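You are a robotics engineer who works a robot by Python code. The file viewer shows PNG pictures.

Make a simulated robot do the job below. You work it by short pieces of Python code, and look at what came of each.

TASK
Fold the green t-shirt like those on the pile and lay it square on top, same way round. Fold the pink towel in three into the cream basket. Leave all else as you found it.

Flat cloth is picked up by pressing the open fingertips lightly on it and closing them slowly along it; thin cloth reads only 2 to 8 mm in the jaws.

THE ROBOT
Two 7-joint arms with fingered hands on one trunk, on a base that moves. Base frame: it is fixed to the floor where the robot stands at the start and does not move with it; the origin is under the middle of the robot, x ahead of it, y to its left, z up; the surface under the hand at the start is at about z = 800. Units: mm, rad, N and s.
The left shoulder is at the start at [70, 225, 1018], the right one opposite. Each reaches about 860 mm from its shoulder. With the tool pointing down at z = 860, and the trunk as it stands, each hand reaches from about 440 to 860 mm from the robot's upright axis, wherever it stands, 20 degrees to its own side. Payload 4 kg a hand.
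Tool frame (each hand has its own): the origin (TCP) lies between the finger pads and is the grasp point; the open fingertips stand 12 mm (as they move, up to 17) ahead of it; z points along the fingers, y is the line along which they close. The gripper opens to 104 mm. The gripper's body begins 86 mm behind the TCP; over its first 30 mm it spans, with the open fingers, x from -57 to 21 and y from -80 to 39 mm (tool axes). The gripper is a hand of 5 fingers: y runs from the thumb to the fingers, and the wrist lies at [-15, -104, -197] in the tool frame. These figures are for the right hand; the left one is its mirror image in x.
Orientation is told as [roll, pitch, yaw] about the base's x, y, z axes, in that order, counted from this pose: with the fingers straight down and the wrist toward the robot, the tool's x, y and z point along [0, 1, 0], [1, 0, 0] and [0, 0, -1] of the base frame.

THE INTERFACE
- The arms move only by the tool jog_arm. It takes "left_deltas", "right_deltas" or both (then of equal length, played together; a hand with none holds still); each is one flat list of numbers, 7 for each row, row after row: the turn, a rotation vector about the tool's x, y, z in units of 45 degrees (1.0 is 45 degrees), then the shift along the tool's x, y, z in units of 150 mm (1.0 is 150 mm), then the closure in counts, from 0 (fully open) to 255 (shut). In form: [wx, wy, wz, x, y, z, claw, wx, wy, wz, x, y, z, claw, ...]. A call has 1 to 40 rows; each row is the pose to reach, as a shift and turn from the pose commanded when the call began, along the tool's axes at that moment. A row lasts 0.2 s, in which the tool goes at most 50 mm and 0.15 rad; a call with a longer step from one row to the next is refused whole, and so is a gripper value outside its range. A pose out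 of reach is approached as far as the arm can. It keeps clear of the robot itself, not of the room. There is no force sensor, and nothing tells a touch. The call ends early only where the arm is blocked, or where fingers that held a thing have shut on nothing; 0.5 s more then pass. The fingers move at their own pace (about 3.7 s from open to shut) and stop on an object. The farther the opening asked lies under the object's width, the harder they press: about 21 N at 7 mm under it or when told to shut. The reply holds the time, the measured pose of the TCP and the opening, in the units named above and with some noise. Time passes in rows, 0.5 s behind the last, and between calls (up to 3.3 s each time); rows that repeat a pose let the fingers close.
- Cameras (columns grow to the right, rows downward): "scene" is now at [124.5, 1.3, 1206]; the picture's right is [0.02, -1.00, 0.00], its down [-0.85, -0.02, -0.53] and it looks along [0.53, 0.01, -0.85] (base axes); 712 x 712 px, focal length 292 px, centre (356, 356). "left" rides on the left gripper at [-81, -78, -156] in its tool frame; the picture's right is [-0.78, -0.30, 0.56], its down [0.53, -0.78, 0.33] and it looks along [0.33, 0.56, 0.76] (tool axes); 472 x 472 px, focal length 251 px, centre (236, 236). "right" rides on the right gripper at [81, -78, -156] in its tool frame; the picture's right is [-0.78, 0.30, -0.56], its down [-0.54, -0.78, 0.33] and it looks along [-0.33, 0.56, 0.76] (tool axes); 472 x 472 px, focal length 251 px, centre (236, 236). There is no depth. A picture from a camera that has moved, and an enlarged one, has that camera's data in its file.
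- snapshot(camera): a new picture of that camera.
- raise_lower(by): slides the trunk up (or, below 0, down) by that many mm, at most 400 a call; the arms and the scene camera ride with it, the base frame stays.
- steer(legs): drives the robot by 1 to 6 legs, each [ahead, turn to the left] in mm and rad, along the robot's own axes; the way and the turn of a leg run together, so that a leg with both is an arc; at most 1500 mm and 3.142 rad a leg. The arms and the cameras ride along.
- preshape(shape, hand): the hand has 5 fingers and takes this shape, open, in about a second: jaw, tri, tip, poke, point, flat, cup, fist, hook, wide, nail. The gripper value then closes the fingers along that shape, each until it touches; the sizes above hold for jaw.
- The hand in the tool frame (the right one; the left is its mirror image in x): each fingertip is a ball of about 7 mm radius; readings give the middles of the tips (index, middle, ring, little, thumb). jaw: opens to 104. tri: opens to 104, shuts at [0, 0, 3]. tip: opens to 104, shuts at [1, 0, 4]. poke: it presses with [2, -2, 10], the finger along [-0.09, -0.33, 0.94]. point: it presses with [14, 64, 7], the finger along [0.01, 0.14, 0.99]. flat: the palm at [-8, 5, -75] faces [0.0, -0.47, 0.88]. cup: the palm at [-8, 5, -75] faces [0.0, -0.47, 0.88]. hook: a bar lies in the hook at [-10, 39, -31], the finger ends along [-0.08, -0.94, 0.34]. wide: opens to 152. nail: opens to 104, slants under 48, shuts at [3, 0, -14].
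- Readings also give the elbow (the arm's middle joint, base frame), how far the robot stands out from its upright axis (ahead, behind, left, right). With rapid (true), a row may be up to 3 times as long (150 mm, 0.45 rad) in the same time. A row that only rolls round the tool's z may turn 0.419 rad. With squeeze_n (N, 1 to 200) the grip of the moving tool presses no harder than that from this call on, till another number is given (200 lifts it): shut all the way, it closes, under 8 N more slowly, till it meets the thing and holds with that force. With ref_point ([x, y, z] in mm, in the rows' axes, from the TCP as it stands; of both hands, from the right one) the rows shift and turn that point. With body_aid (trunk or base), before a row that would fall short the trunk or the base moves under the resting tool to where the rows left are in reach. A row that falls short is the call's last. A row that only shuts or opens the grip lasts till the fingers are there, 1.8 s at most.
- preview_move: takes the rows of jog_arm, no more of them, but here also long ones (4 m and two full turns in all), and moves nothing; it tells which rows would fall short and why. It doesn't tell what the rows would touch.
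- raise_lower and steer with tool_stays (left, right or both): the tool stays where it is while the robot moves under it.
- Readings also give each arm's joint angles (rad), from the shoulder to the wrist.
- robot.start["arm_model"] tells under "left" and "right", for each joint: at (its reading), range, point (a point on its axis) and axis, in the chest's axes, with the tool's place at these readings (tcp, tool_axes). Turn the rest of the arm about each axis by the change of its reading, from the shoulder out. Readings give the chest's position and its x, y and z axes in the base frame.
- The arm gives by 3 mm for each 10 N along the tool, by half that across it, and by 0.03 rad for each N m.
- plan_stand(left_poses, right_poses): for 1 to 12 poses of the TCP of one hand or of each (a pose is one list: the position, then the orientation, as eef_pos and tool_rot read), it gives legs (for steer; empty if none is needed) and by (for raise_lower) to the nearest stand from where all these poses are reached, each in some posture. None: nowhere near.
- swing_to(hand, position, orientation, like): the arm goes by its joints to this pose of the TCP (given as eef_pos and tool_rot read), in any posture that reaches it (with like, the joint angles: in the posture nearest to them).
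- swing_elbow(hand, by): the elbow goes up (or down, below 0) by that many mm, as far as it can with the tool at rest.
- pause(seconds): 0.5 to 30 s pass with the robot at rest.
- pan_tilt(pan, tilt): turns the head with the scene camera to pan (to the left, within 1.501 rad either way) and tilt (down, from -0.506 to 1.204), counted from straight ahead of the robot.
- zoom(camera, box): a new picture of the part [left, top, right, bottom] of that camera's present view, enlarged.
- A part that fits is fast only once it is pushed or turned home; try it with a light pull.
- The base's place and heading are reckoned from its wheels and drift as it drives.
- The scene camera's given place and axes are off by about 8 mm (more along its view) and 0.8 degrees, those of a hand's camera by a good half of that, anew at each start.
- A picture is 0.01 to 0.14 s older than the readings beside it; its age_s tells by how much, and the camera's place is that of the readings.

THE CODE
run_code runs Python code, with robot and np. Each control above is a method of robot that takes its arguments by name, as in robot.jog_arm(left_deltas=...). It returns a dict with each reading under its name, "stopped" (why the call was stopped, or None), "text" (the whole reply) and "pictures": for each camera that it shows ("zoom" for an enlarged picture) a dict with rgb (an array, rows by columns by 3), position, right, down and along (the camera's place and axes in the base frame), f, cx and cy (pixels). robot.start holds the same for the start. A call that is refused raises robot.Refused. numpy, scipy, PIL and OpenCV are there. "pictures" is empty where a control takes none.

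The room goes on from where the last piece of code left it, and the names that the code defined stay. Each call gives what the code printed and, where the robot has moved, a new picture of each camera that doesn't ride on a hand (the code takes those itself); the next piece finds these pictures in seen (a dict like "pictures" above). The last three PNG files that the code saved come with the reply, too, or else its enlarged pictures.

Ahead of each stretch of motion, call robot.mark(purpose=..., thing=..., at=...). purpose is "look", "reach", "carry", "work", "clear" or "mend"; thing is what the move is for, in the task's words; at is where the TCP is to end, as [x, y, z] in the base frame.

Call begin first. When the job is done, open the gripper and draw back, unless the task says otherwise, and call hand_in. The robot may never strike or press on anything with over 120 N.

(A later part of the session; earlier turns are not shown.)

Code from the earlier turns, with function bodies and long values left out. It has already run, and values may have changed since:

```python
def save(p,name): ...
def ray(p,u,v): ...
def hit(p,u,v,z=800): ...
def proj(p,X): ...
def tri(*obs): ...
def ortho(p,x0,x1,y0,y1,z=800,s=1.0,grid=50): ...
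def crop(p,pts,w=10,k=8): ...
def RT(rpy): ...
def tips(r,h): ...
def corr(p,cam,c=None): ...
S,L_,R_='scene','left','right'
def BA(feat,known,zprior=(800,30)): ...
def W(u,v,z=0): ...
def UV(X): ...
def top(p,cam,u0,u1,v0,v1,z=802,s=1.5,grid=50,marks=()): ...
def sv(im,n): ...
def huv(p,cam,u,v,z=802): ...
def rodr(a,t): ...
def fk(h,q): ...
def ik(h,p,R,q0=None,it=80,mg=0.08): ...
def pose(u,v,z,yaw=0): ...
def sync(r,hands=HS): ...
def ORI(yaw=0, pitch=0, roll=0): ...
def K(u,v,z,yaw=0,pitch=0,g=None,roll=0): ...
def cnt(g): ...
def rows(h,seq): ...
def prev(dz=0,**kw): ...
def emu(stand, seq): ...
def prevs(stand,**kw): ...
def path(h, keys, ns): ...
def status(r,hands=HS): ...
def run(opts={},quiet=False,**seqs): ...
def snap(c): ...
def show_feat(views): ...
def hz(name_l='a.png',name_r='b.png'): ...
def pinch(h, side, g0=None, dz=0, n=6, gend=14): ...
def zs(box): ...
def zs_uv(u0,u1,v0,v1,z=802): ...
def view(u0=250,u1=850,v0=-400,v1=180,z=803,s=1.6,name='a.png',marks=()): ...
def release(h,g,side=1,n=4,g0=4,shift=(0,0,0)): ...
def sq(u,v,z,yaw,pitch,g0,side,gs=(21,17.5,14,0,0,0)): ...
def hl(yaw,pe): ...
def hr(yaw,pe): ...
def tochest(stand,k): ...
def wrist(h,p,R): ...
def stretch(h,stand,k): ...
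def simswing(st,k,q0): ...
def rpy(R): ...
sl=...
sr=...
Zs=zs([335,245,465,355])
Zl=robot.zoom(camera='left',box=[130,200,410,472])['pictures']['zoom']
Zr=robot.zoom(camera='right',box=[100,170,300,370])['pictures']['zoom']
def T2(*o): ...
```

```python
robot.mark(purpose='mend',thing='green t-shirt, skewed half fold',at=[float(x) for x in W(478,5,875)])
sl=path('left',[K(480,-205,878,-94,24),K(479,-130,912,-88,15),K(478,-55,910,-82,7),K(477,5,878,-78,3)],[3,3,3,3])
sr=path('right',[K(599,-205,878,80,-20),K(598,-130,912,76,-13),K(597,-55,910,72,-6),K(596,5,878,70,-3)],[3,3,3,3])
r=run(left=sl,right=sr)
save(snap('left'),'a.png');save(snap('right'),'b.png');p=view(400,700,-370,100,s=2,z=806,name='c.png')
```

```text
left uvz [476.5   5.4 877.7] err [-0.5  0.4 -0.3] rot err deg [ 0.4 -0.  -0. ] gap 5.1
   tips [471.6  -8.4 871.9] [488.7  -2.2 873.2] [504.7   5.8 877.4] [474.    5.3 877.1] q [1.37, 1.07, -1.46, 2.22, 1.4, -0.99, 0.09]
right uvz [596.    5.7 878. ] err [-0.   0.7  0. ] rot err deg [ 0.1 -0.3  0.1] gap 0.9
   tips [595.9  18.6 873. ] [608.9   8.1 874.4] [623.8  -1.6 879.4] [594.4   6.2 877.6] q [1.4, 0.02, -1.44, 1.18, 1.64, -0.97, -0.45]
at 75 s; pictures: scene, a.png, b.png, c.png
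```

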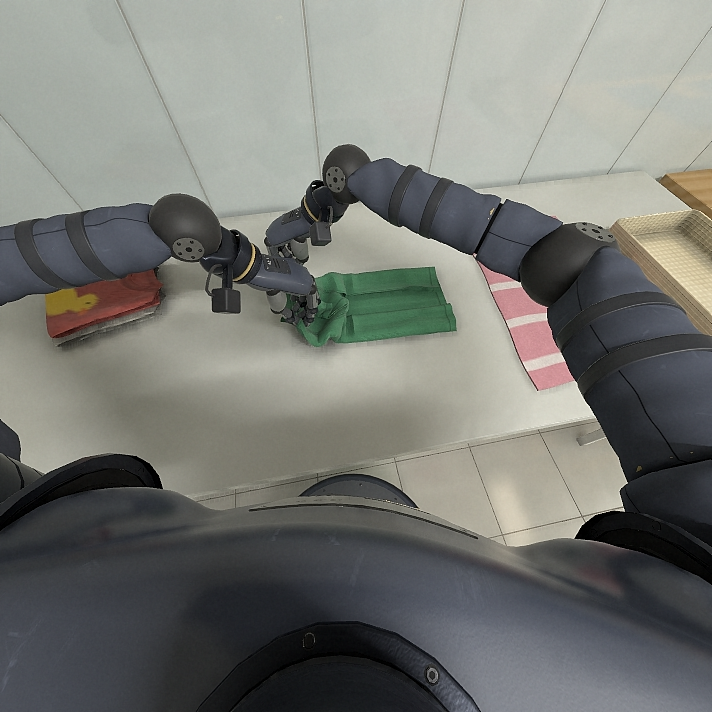

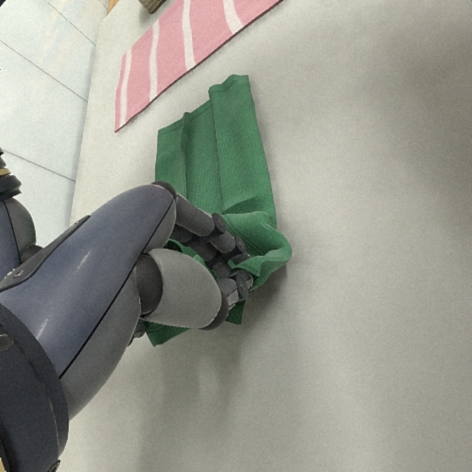

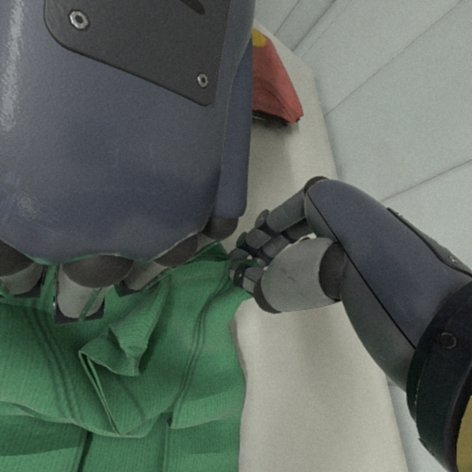

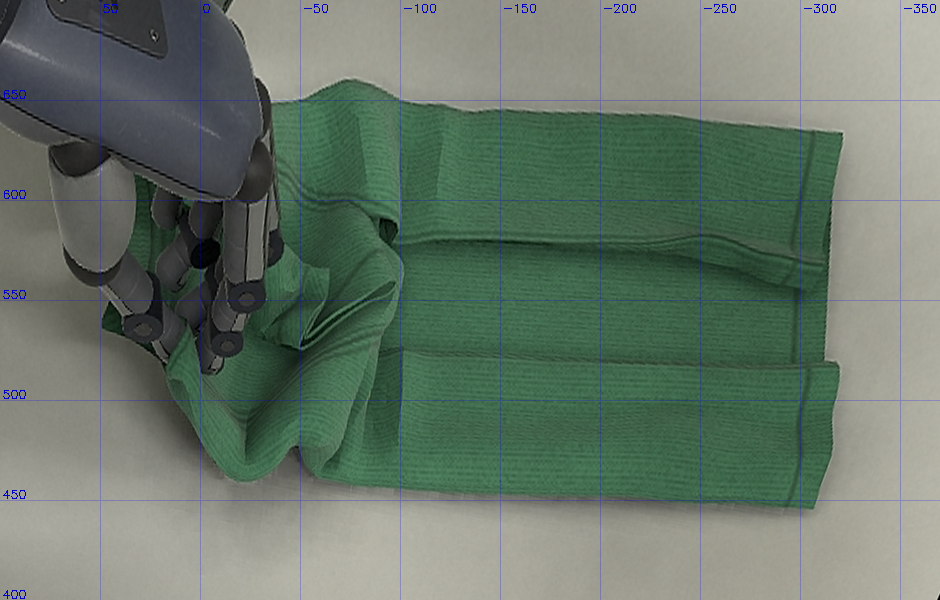

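```python
sl=path('left',[K(478,45,862,-76,0),K(479,78,842,-76,0)],[3,3])
sr=path('right',[K(597,45,862,68,0),K(598,78,842,68,0)],[3,3])
r=run(left=sl,right=sr)
save(zs([240,250,380,380]),'a.png');save(snap('right'),'b.png');p=view(400,700,-370,130,s=2,z=806,name='c.png')
```

```text
left uvz [478.5  78.  841.5] err [-0.5 -0.  -0.5] rot err deg [ 0.2 -0.  -0.2] gap 5.1
   tips [474.2  63.8 836.5] [491.   70.6 837.5] [506.7  79.3 841.4] [476.1  77.8 840.9] q [1.24, 1.34, -1.48, 2.25, 1.46, -0.8, -0.16]
right uvz [597.5  78.4 841.4] err [-0.5  0.4 -0.6] rot err deg [-0.  -0.1 -0.1] gap 0.7
   tips [597.8  91.  835.8] [610.5  80.2 837.4] [625.1  70.1 842.6] [596.   78.9 841. ] q [1.37, -0.21, -1.52, 0.97, 1.58, -0.92, -0.38]
at 77 s; pictures: scene, a.png, b.png, c.png
```

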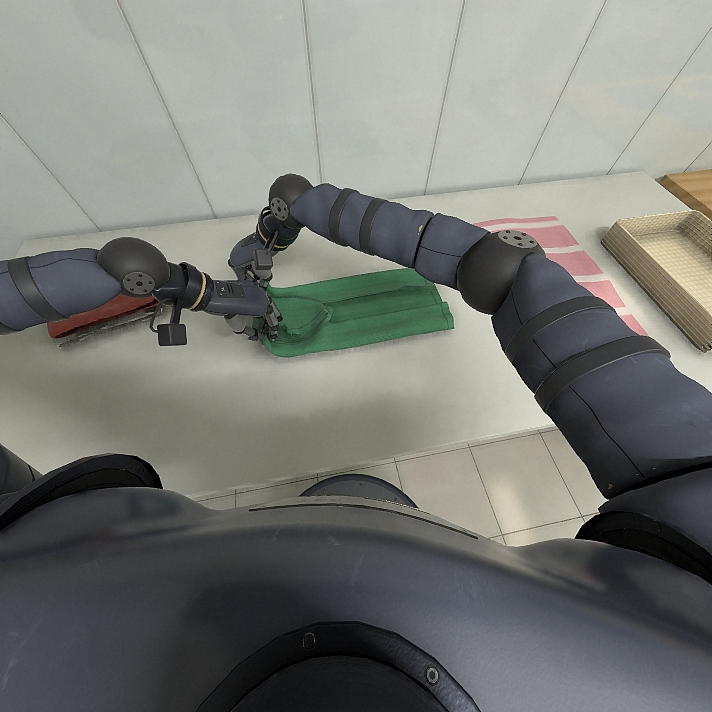

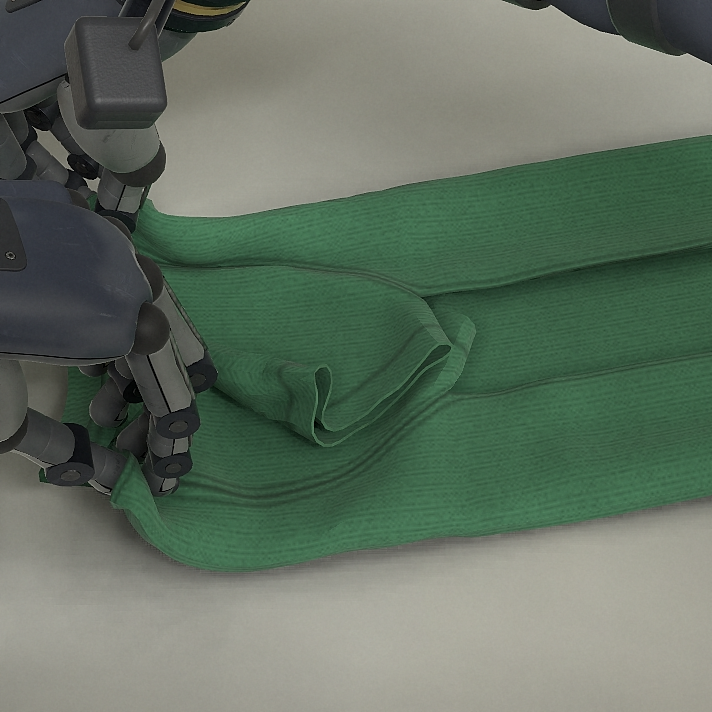

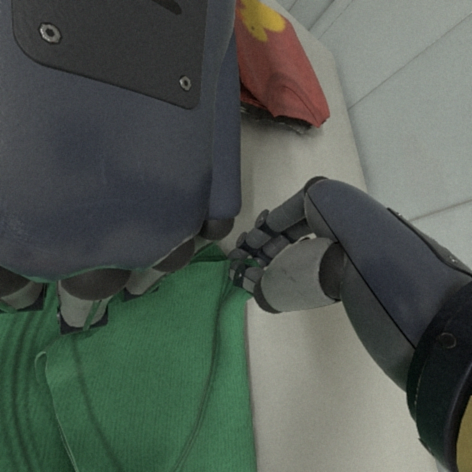

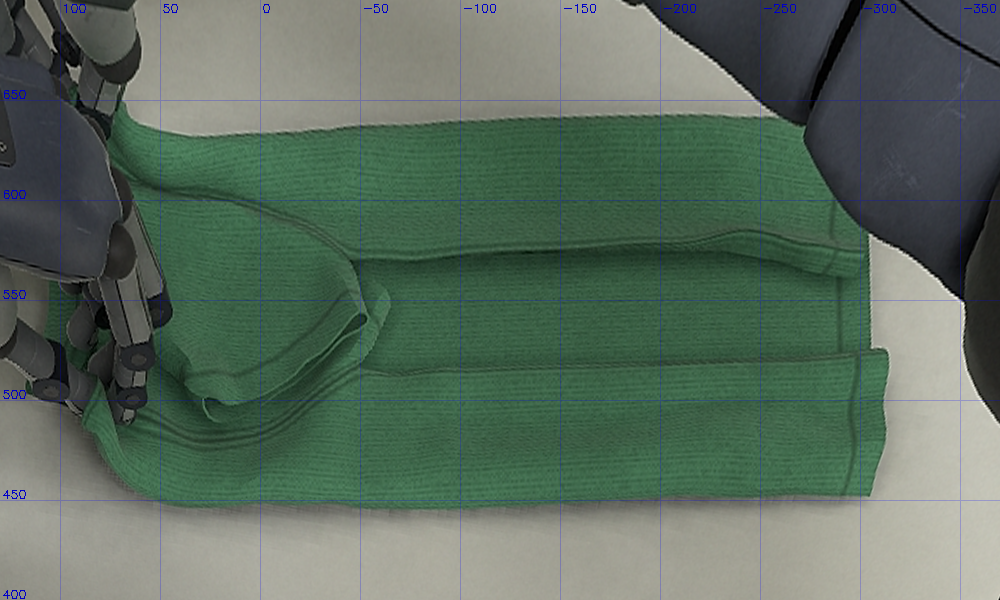

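```python
robot.mark(purpose='work',thing='green t-shirt, fold in half',at=[float(x) for x in W(482,-240,840)])
sl=path('left',[K(479,55,868,-78,4),K(480,5,888,-82,10),K(481,-50,892,-86,16),K(481,-105,888,-90,22)],[2,3,3,3])
sr=path('right',[K(599,55,868,71,-4),K(600,5,888,76,-9),K(601,-50,892,81,-14),K(602,-105,888,86,-19)],[2,3,3,3])
r=run(left=sl,right=sr)
Zs=zs([280,230,430,380]);save(Zs,'a.png');Zl=snap('left');save(Zl,'b.png');save(snap('right'),'c.png')
```

```text
left uvz [ 481.  -105.3  887.6] err [ 0.  -0.3 -0.4] rot err deg [-0.2  0.1 -0.1] gap 5.1
   tips [ 473.4 -115.3  878.2] [ 491.4 -113.3  880.1] [ 508.7 -110.4  885.4] [ 478.6 -104.7  887.2] q [1.5, 0.48, -1.53, 1.82, 1.5, -1.33, 0.05]
right uvz [ 602.7 -106.   888.3] err [ 0.7 -1.   0.3] rot err deg [ 0.1 -0.2 -0.1] gap 0.7
   tips [599.1 -92.7 886.8] [614.5 -99.3 886.7] [ 631.5 -105.8  890.3] [ 601.1 -105.8  887.9] q [1.25, 0.22, -1.2, 1.04, 2.03, -1.19, -1.2]
at 80 s; pictures: scene, a.png, b.png, c.png
```

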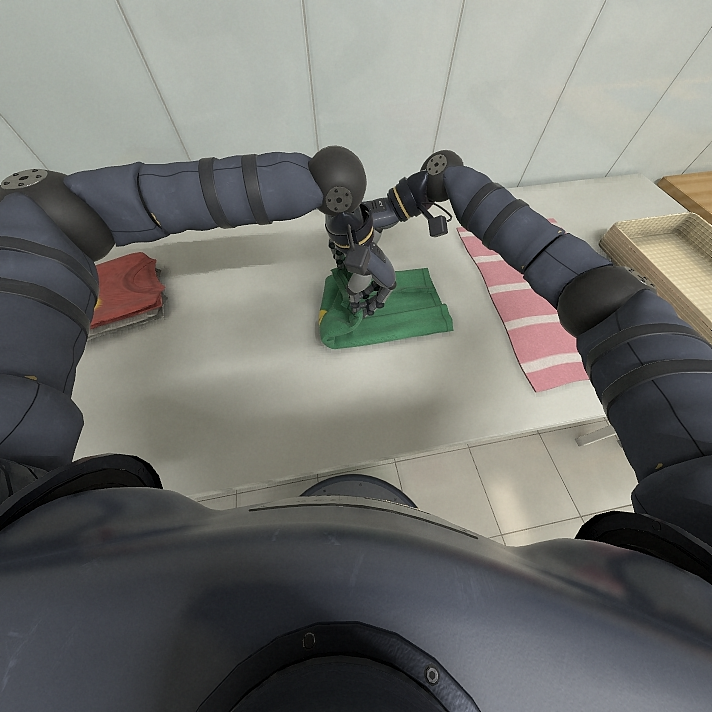

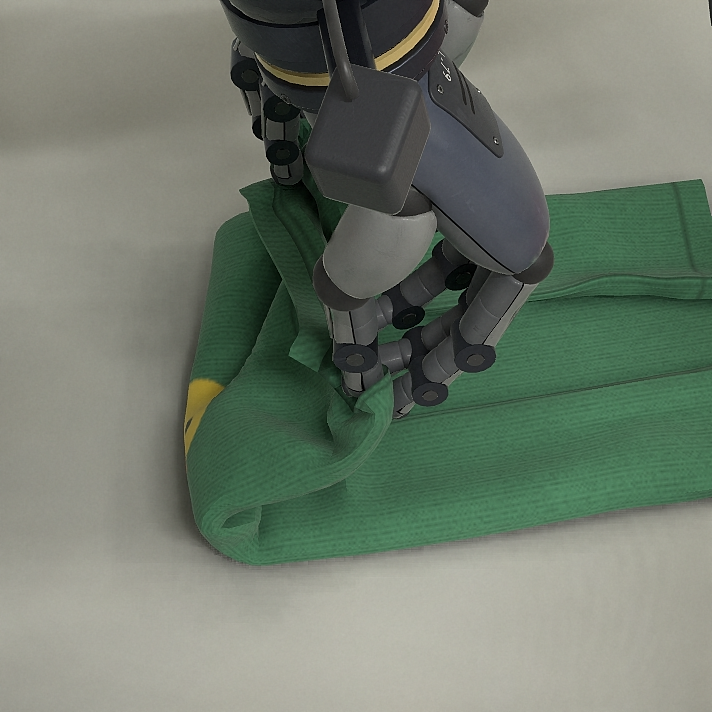

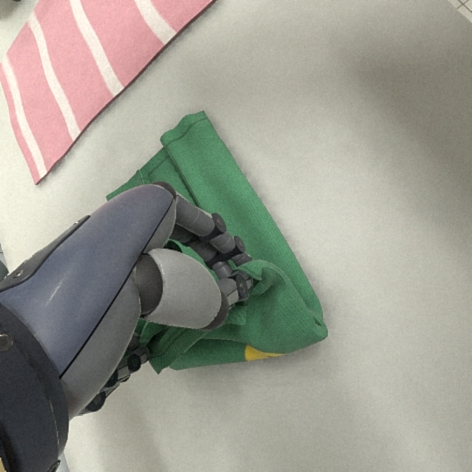

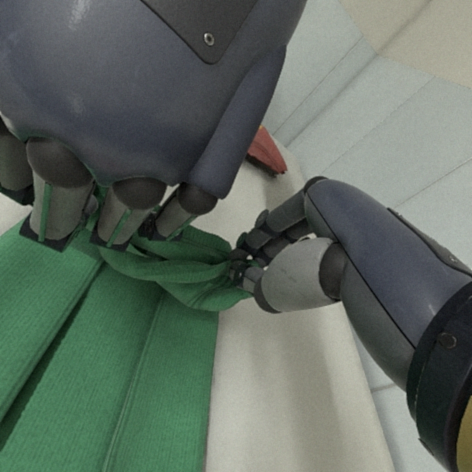

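```python
print('far',T2((Zs,S,218,232),(Zl,L_,172,369)),'near',T2((Zs,S,200,520),(Zl,L_,327,333)))
print('neck far',T2((Zs,S,239,190),(Zl,L_,159,374)),'neck near',T2((Zs,S,289,355),(Zl,L_,244,322)))
p=view(400,700,-370,30,s=2.2,z=815,name='c.png')
save(robot.zoom(camera='left',box=[110,220,350,400])['pictures']['zoom'],'b.png')
```

```text
far (array([649.2, -61.8, 809.8]), [3.1, 3.1]) near (array([459.3, -33.4, 836. ]), [1.4, 1.4])
neck far (array([597.8, -71. , 880.3]), [0.9, 0.9]) neck near (array([495.2, -77.1, 888.1]), [0.2, 0.2])
at 83 s; pictures: c.png, b.png
```

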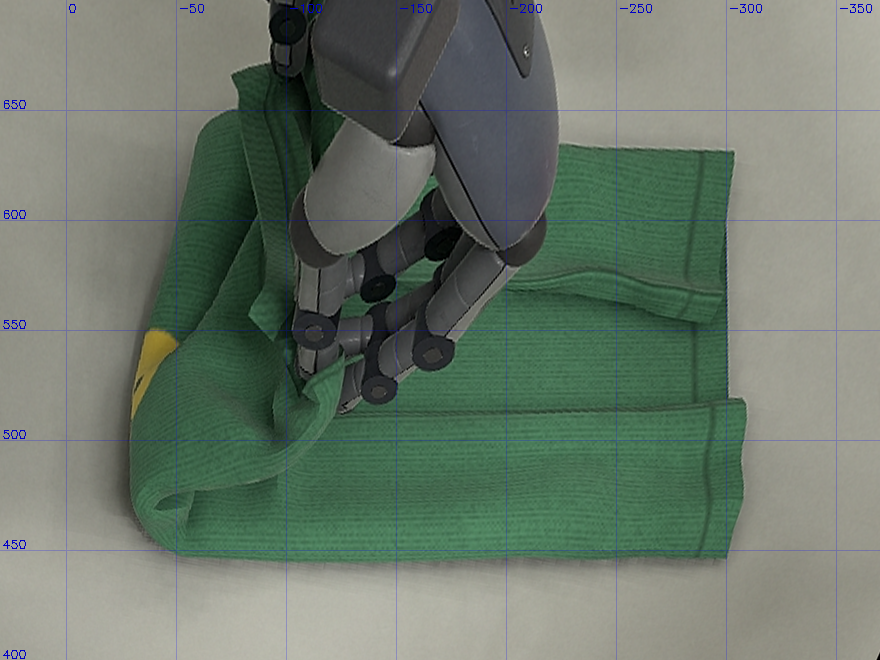

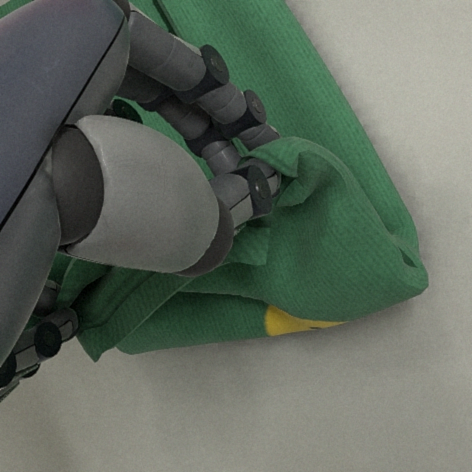

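```python
sl=path('left',[K(482,-160,872,-94,29),K(484,-205,852,-98,36)],[3,3])
sr=path('right',[K(602,-135,872,91,-29),K(602,-160,852,96,-38)],[3,3])
r=run(left=sl,right=sr)
Zs=zs([310,240,470,370]);save(Zs,'a.png');Zl=snap('left');save(Zl,'b.png');p=view(400,700,-370,0,s=2.5,z=820,name='c.png')
```

```text
left uvz [ 483.6 -204.   851. ] err [-0.4  1.  -1. ] rot err deg [ 0.  -0.1  0. ] gap 5.1
   tips [ 475.1 -210.3  839.4] [ 493.1 -211.3  841.8] [ 510.4 -212.2  847.8] [ 481.3 -203.   850.7] q [1.49, -0.0, -1.62, 1.28, 1.51, -1.49, -0.14]
right uvz [ 602.8 -159.5  852.4] err [0.8 0.5 0.4] rot err deg [ 0.1  0.2 -0. ] gap 0.7
   tips [ 597.2 -148.1  855.1] [ 613.2 -150.8  853.3] [ 631.2 -155.1  854.9] [ 602.  -159.1  852.4] q [1.22, 0.01, -1.02, 0.26, 2.24, -1.69, -1.82]
at 85 s; pictures: scene, a.png, b.png, c.png
```

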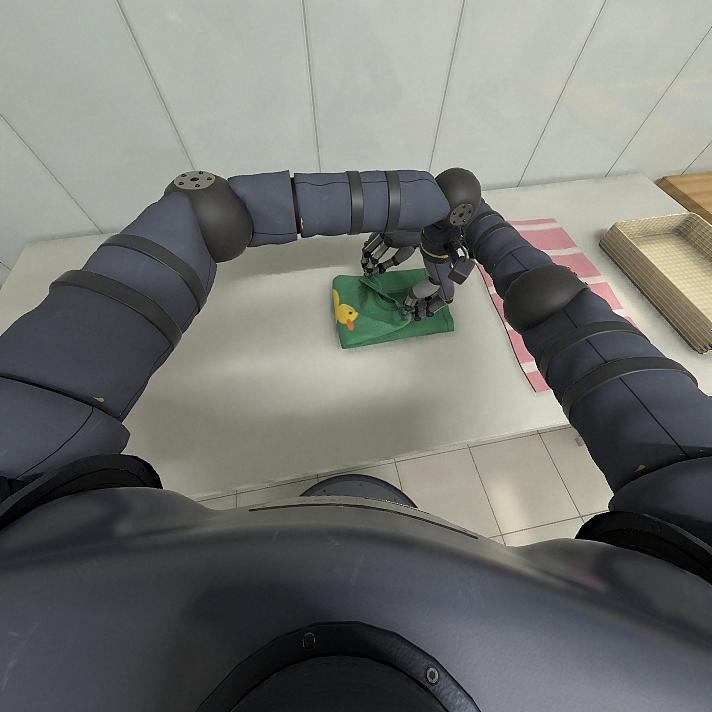

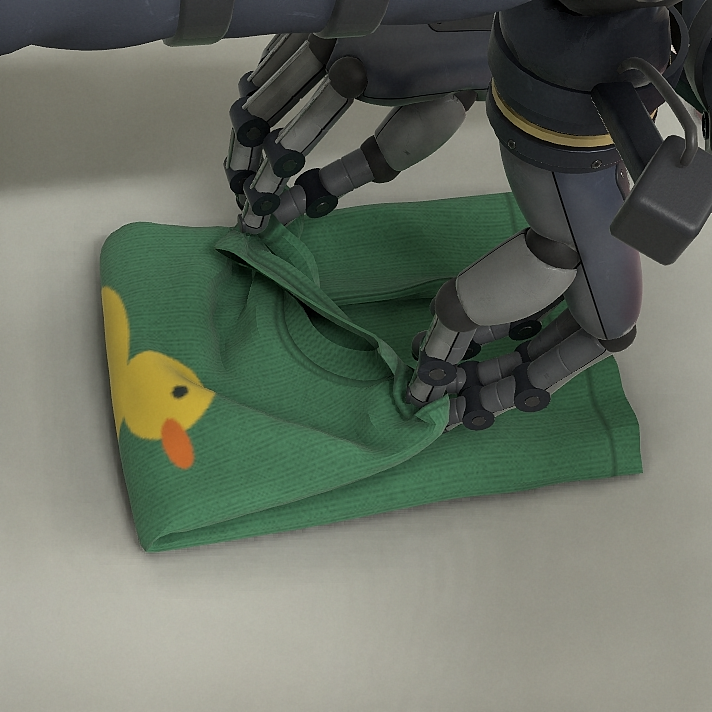

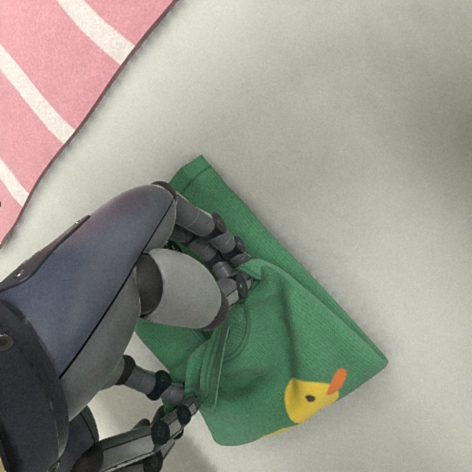

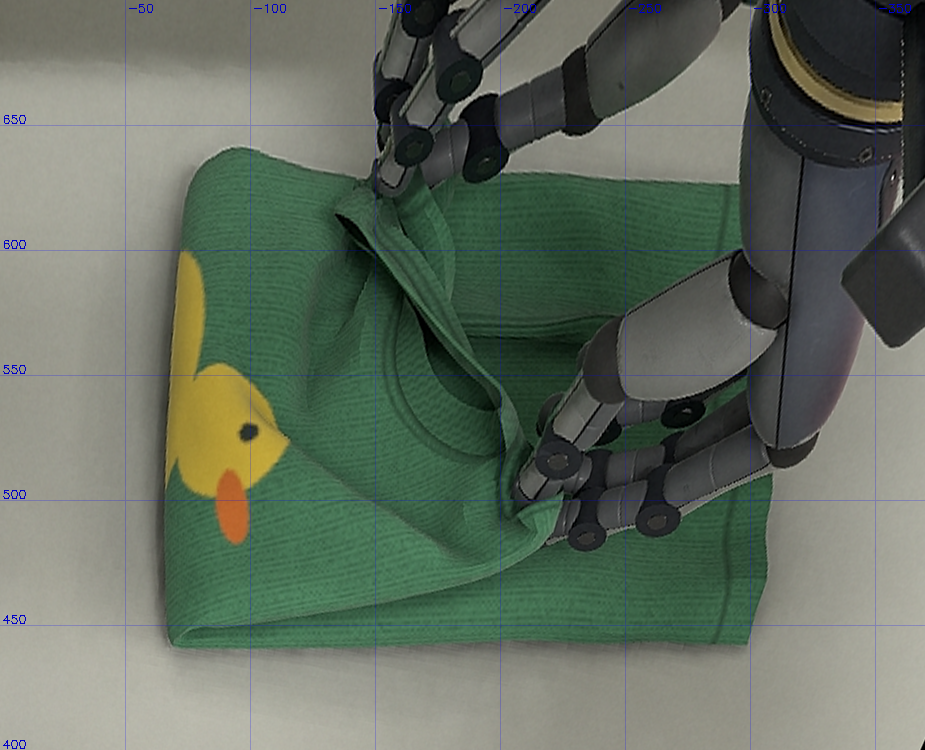

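```python
sl=path('left',[K(485,-240,842,-98,38)],[3])
sr=path('right',[K(601,-188,844,92,-38)],[3])
r=run(left=sl,right=sr)
Zs=zs([320,240,480,370]);save(Zs,'a.png');Zl=snap('left');save(snap('right'),'b.png');p=view(400,700,-370,0,s=2.5,z=820,name='c.png')
```

```text
left uvz [ 485.4 -240.   841.6] err [ 0.4 -0.  -0.4] rot err deg [-0.  -0.2  0.1] gap 5.1
   tips [ 476.9 -245.9  829.8] [ 495.  -247.   832.2] [ 512.3 -248.1  838.2] [ 483.1 -239.   841.4] q [1.48, -0.15, -1.65, 1.05, 1.52, -1.49, -0.21]
right uvz [ 600.8 -188.3  844.1] err [-0.2 -0.3  0.1] rot err deg [-0.2  0.2  0.1] gap 0.7
   tips [ 596.  -176.5  846.7] [ 611.8 -180.3  844.9] [ 629.5 -185.8  846.5] [ 598.9 -188.3  844.2] q [1.16, 0.13, -1.0, 0.44, 2.24, -1.61, -1.75]
at 90 s; pictures: scene, a.png, b.png, c.png
```

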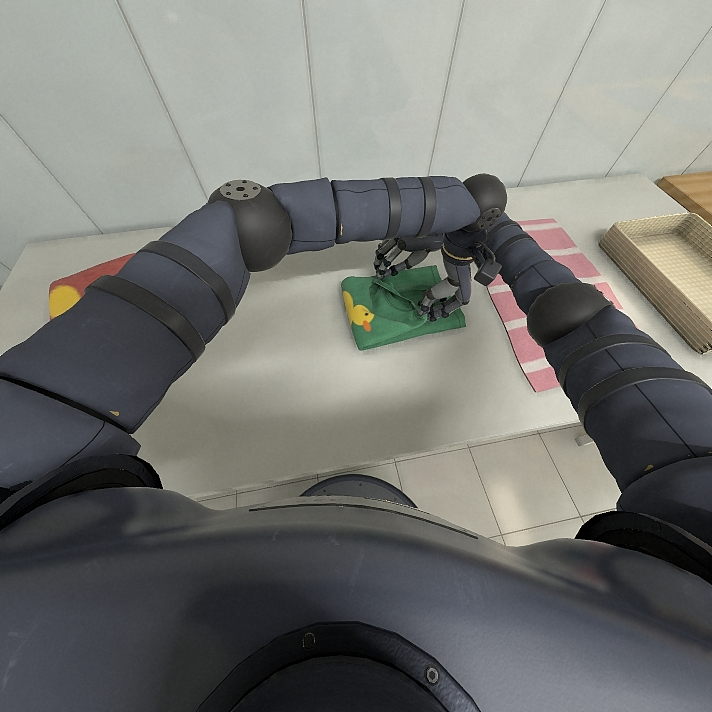

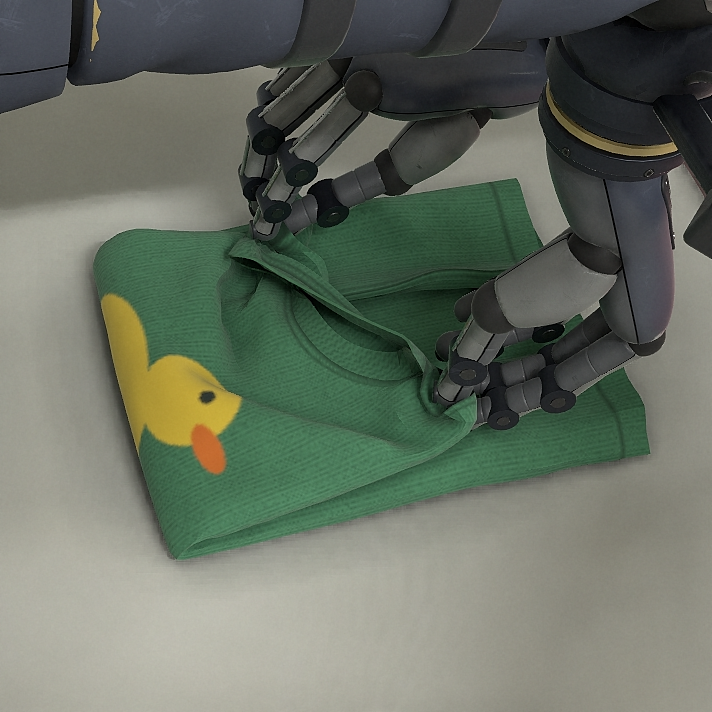

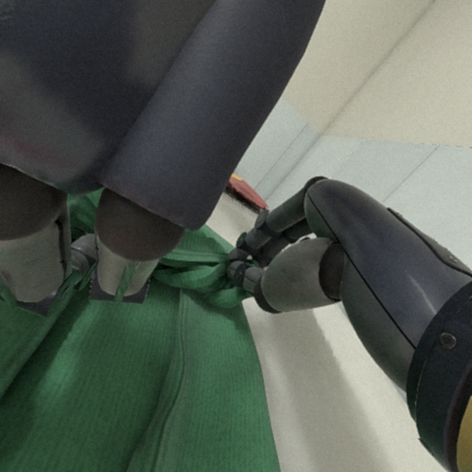

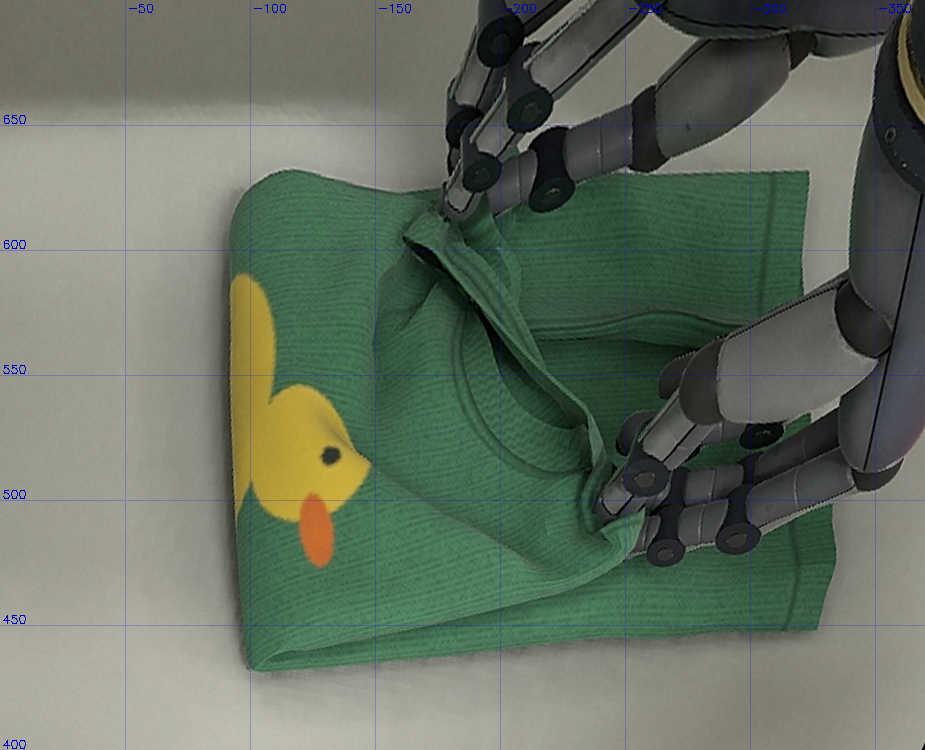

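```python
robot.mark(purpose='work',thing='green t-shirt, smooth far shoulder and pin hem',at=[float(x) for x in W(600,-315,815)])
sr=path('right',[K(602,-178,846,90,-26,36),K(604,-190,839,88,-8,36),K(606,-250,835,84,2,30),K(606,-310,835,80,3,20)],[5,3,3,3])
r=run(right=sr)
Zs=zs([320,240,480,370]);save(Zs,'a.png');Zl=snap('left');save(snap('right'),'b.png');p=view(400,700,-370,0,s=2.5,z=820,name='c.png')
```

```text
right uvz [ 606.2 -310.5  834.5] err [ 0.2 -0.5 -0.5] rot err deg [ 0.1 -0.1  0.1] gap 20.7
   tips [ 603.4 -293.6  829.6] [ 619.4 -295.7  829.4] [ 635.9 -298.6  834.1] [ 603.8 -324.9  832.3] q [1.32, 0.39, -1.3, 0.87, 1.86, -1.37, -1.3]
at 94 s; pictures: scene, a.png, b.png, c.png
```

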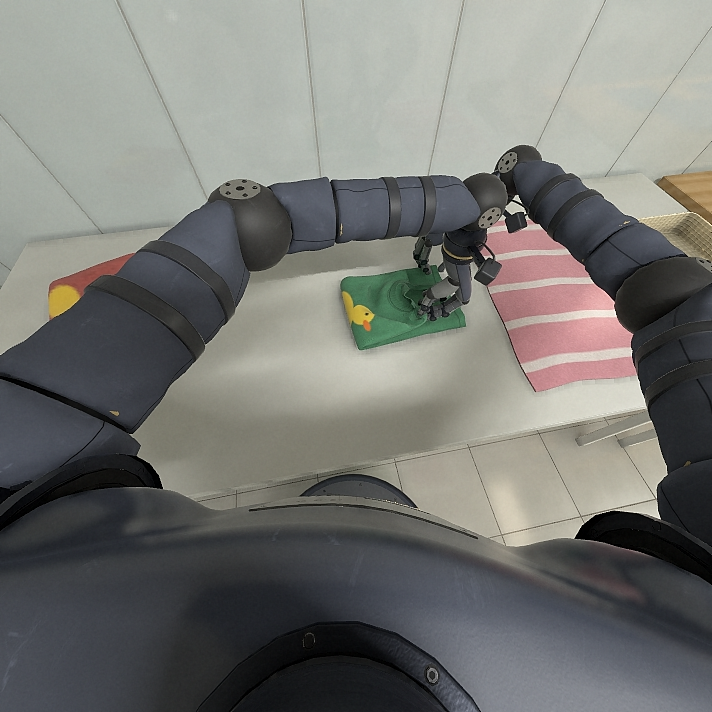

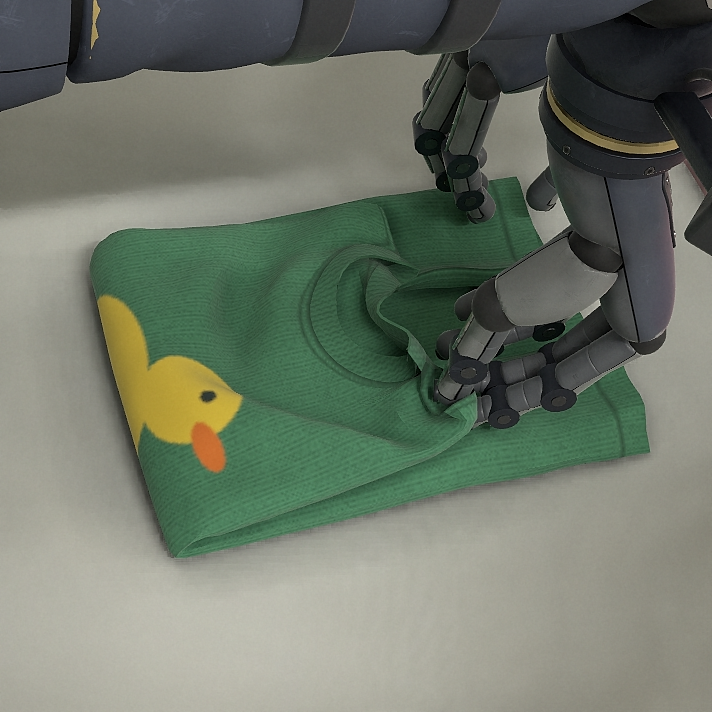

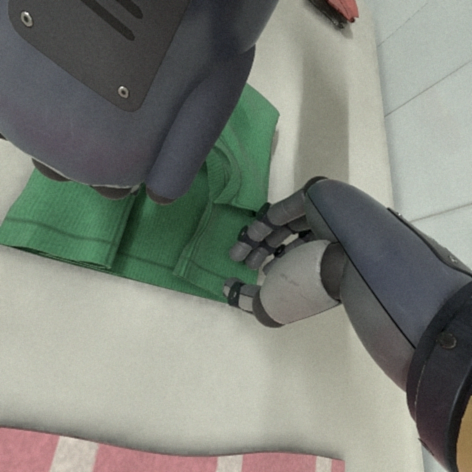

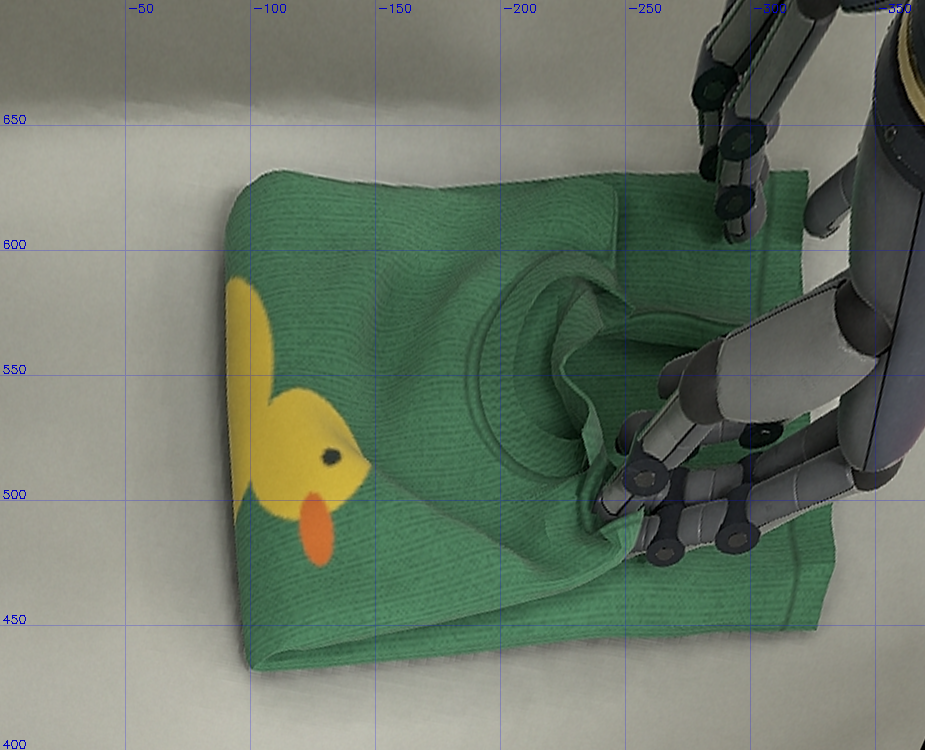

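```python
Zl=robot.zoom(camera='left',box=[120,192,400,472])['pictures']['zoom'];save(Zl,'a.png')
Zr=robot.zoom(camera='right',box=[130,70,330,270])['pictures']['zoom'];save(Zr,'b.png')
Zs=zs([335,260,425,350]);save(Zs,'c.png')
```

```text
at 94 s; pictures: a.png, b.png, c.png
```

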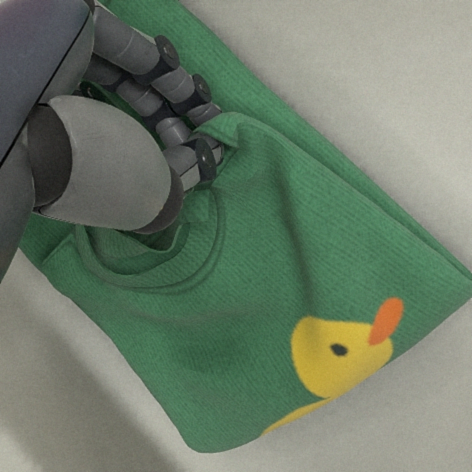

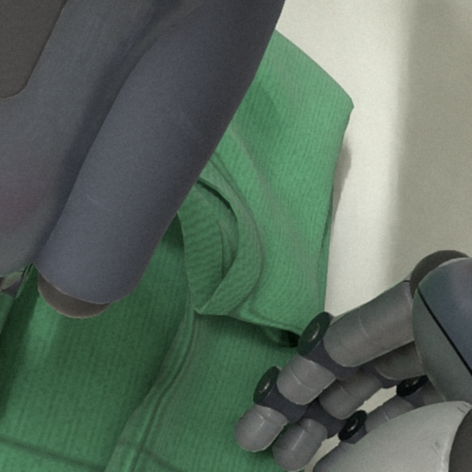

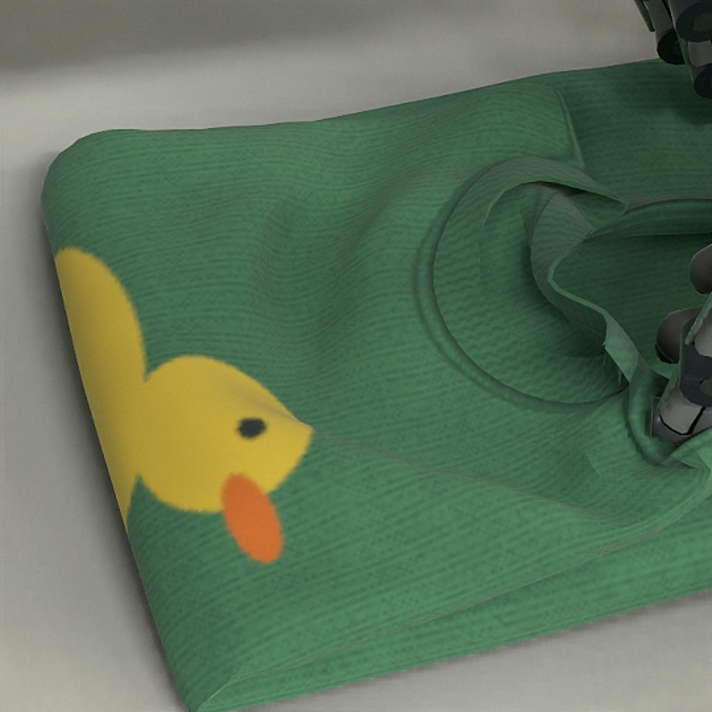

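```python
robot.mark(purpose='work',thing='green t-shirt, even up the half fold',at=[float(x) for x in W(486,-288,850)])
r=run(right=path('right',[K(596,-317,822,78,0,14),K(596,-317,811,78,0,14)],[2,2]))
r=run(left=path('left',[K(488,-238,880,-96,28),K(490,-262,885,-94,22),K(489,-287,856,-94,20)],[3,3,3]))
Zs=zs([330,240,490,370]);save(Zs,'a.png');Zl=snap('left');save(Zl,'b.png');p=view(400,700,-400,-30,s=2.5,z=810,name='c.png')
```

```text
right uvz [ 596.6 -316.5  815. ] err [0.6 0.5 4. ] rot err deg [ 0.5 -0.1 -0.1] gap 13.1
   tips [ 593.3 -303.6  810.6] [ 610.2 -305.6  812.3] [ 626.4 -308.5  814.9] [ 594.6 -331.4  811.5] q [1.27, 0.45, -1.31, 0.92, 1.91, -1.3, -1.32]
left uvz [ 488.7 -287.   856.2] err [-0.3 -0.   0.2] rot err deg [ 0.3 -0.2  0. ] gap 5.1
   tips [ 480.5 -296.8  847. ] [ 498.6 -295.9  849. ] [ 516.  -294.1  854.3] [ 486.4 -286.3  855.8] q [1.46, -0.08, -1.54, 1.13, 1.49, -1.26, -0.15]
at 98 s; pictures: scene, a.png, b.png, c.png
```

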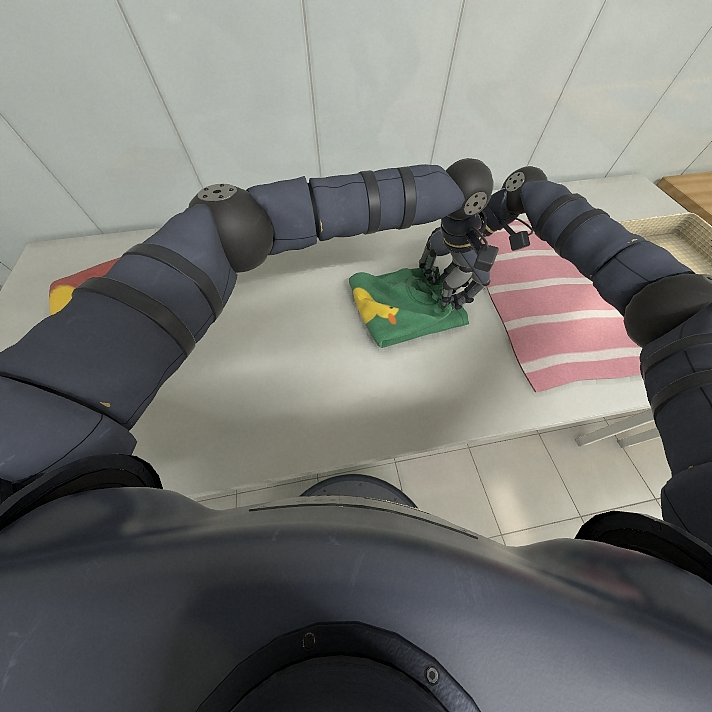

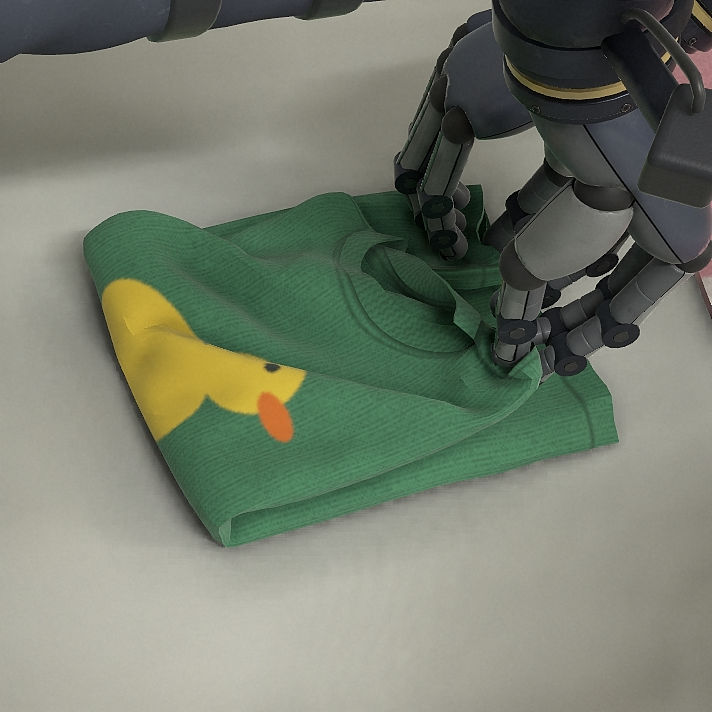

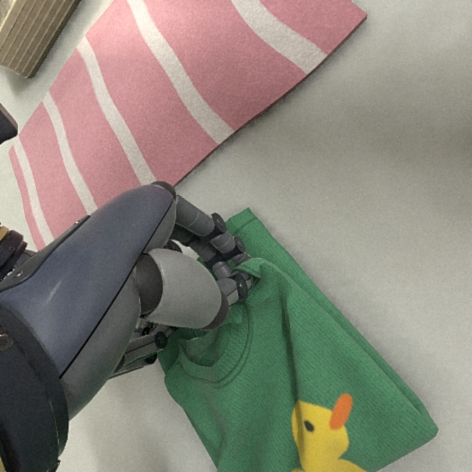

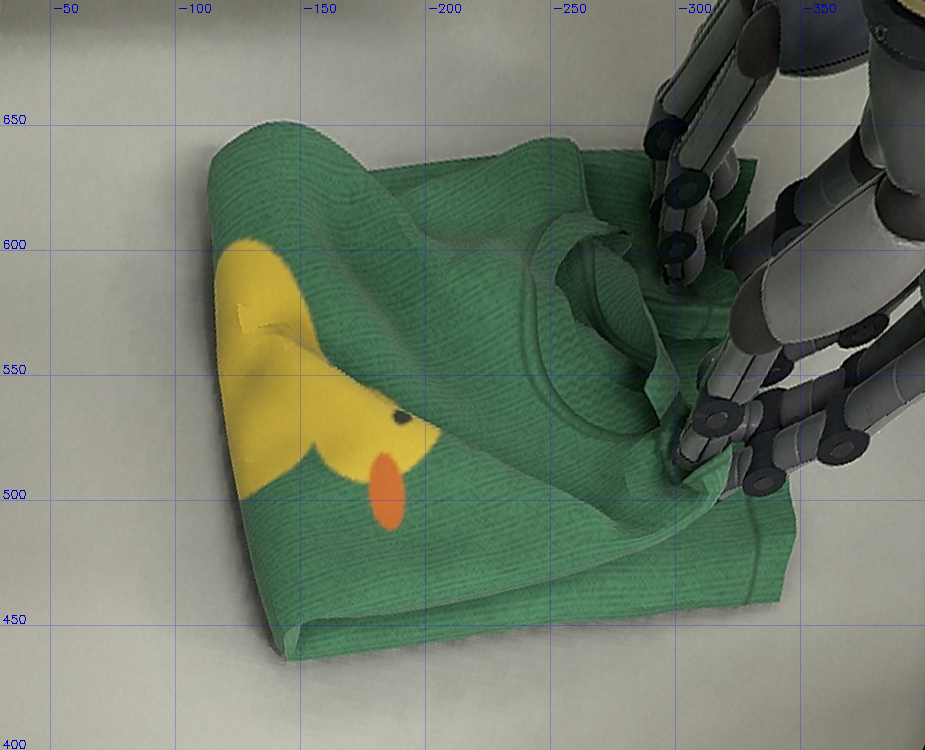

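```python
Zr=robot.zoom(camera='right',box=[110,70,350,310])['pictures']['zoom'];save(Zr,'a.png')
Zl=robot.zoom(camera='left',box=[110,272,310,472])['pictures']['zoom'];save(Zl,'b.png')
Zs=zs([345,250,455,340]);save(Zs,'c.png')
```

```text
at 98 s; pictures: a.png, b.png, c.png
```

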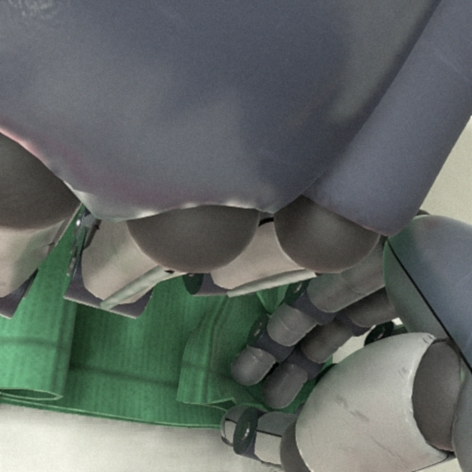

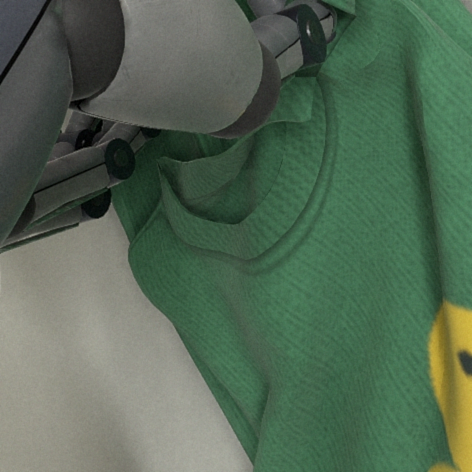

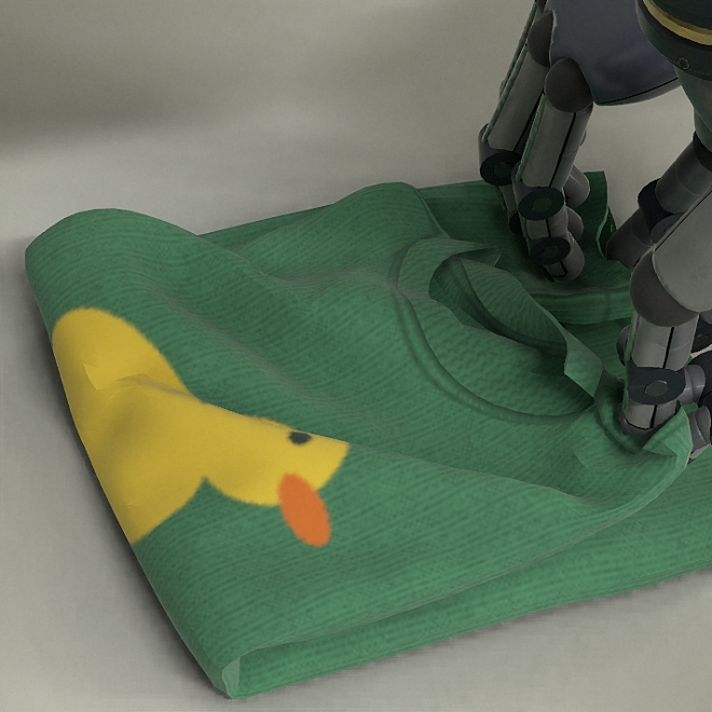

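```python
print('neck far',T2((Zs,S,500,250),(Zl,L_,160,158)))
print('shoulder',T2((Zs,S,410,184),(Zl,L_,129,252)))
print('seam/neck',T2((Zs,S,447,235),(Zl,L_,160,205)))
print('eye',T2((Zs,S,299,438),(Zl,L_,470,362)))
print('valley',T2((Zs,S,275,277),(Zl,L_,270,385)))
print('neck near',T2((Zs,S,590,402),(Zl,L_,313,118)))
```

```text
neck far (array([ 599.1, -279.8,  817.5]), [1.2, 1.2])
shoulder (array([ 628.9, -254. ,  825.2]), [1.0, 1.0])
seam/neck (array([ 609.8, -263.4,  817.6]), [1.4, 1.4])
eye (array([ 506.6, -180. ,  844.6]), [0.7, 0.7])
valley (array([ 583.7, -192. ,  835.5]), [0.8, 0.8])
neck near (array([ 493.6, -263. ,  866. ]), [6.2, 6.2])
at 98 s; pictures: none, as the robot has not moved
```

```python
def Kthumb(u,v,z,yaw,pitch,g):
    R=ORI(yaw,pitch);return [W(u,v,z)-R@np.array([0,-(max(g,3)/2+7.5),3]),R,g]
def Kfing(u,v,z,yaw,pitch,g):
    R=ORI(yaw,pitch);return [W(u,v,z)-R@np.array([0,(max(g,3)/2+7),4]),R,g]
robot.mark(purpose='mend',thing='green t-shirt, far shoulder',at=[float(x) for x in W(614,-232,825)])
sl=path('left',[K(487,-285,846,-94,12),K(485,-284,834,-94,4)],[4,4])
sr=path('right',[Kthumb(600,-326,824,84,-8,24),Kthumb(612,-300,821,90,-18,36)],[3,5])
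r=run(left=sl,right=sr)
Zs=zs([345,245,475,355]);save(Zs,'c.png');hz()
```

```text
left uvz [ 485.  -284.1  833.9] err [ 0.  -0.1 -0.1] rot err deg [-0.1  0.3 -0.1] gap 5.1
   tips [ 476.5 -295.9  828.1] [ 494.7 -294.7  829.1] [ 512.3 -291.5  833.3] [ 482.7 -283.4  833.3] q [1.33, 0.13, -1.49, 1.38, 1.4, -1.0, -0.12]
right uvz [ 612.1 -277.1  831.3] err [ 0.1 -0.4 -0.4] rot err deg [0.1 0.  0.1] gap 36.1
   tips [ 605.8 -252.   835.3] [ 623.3 -251.8  835.6] [ 639.6 -253.1  840.3] [ 612.4 -300.8  820.5] q [1.28, 0.19, -1.16, 0.38, 2.09, -1.6, -1.76]
at 100 s; pictures: scene, c.png, a.png, b.png
```

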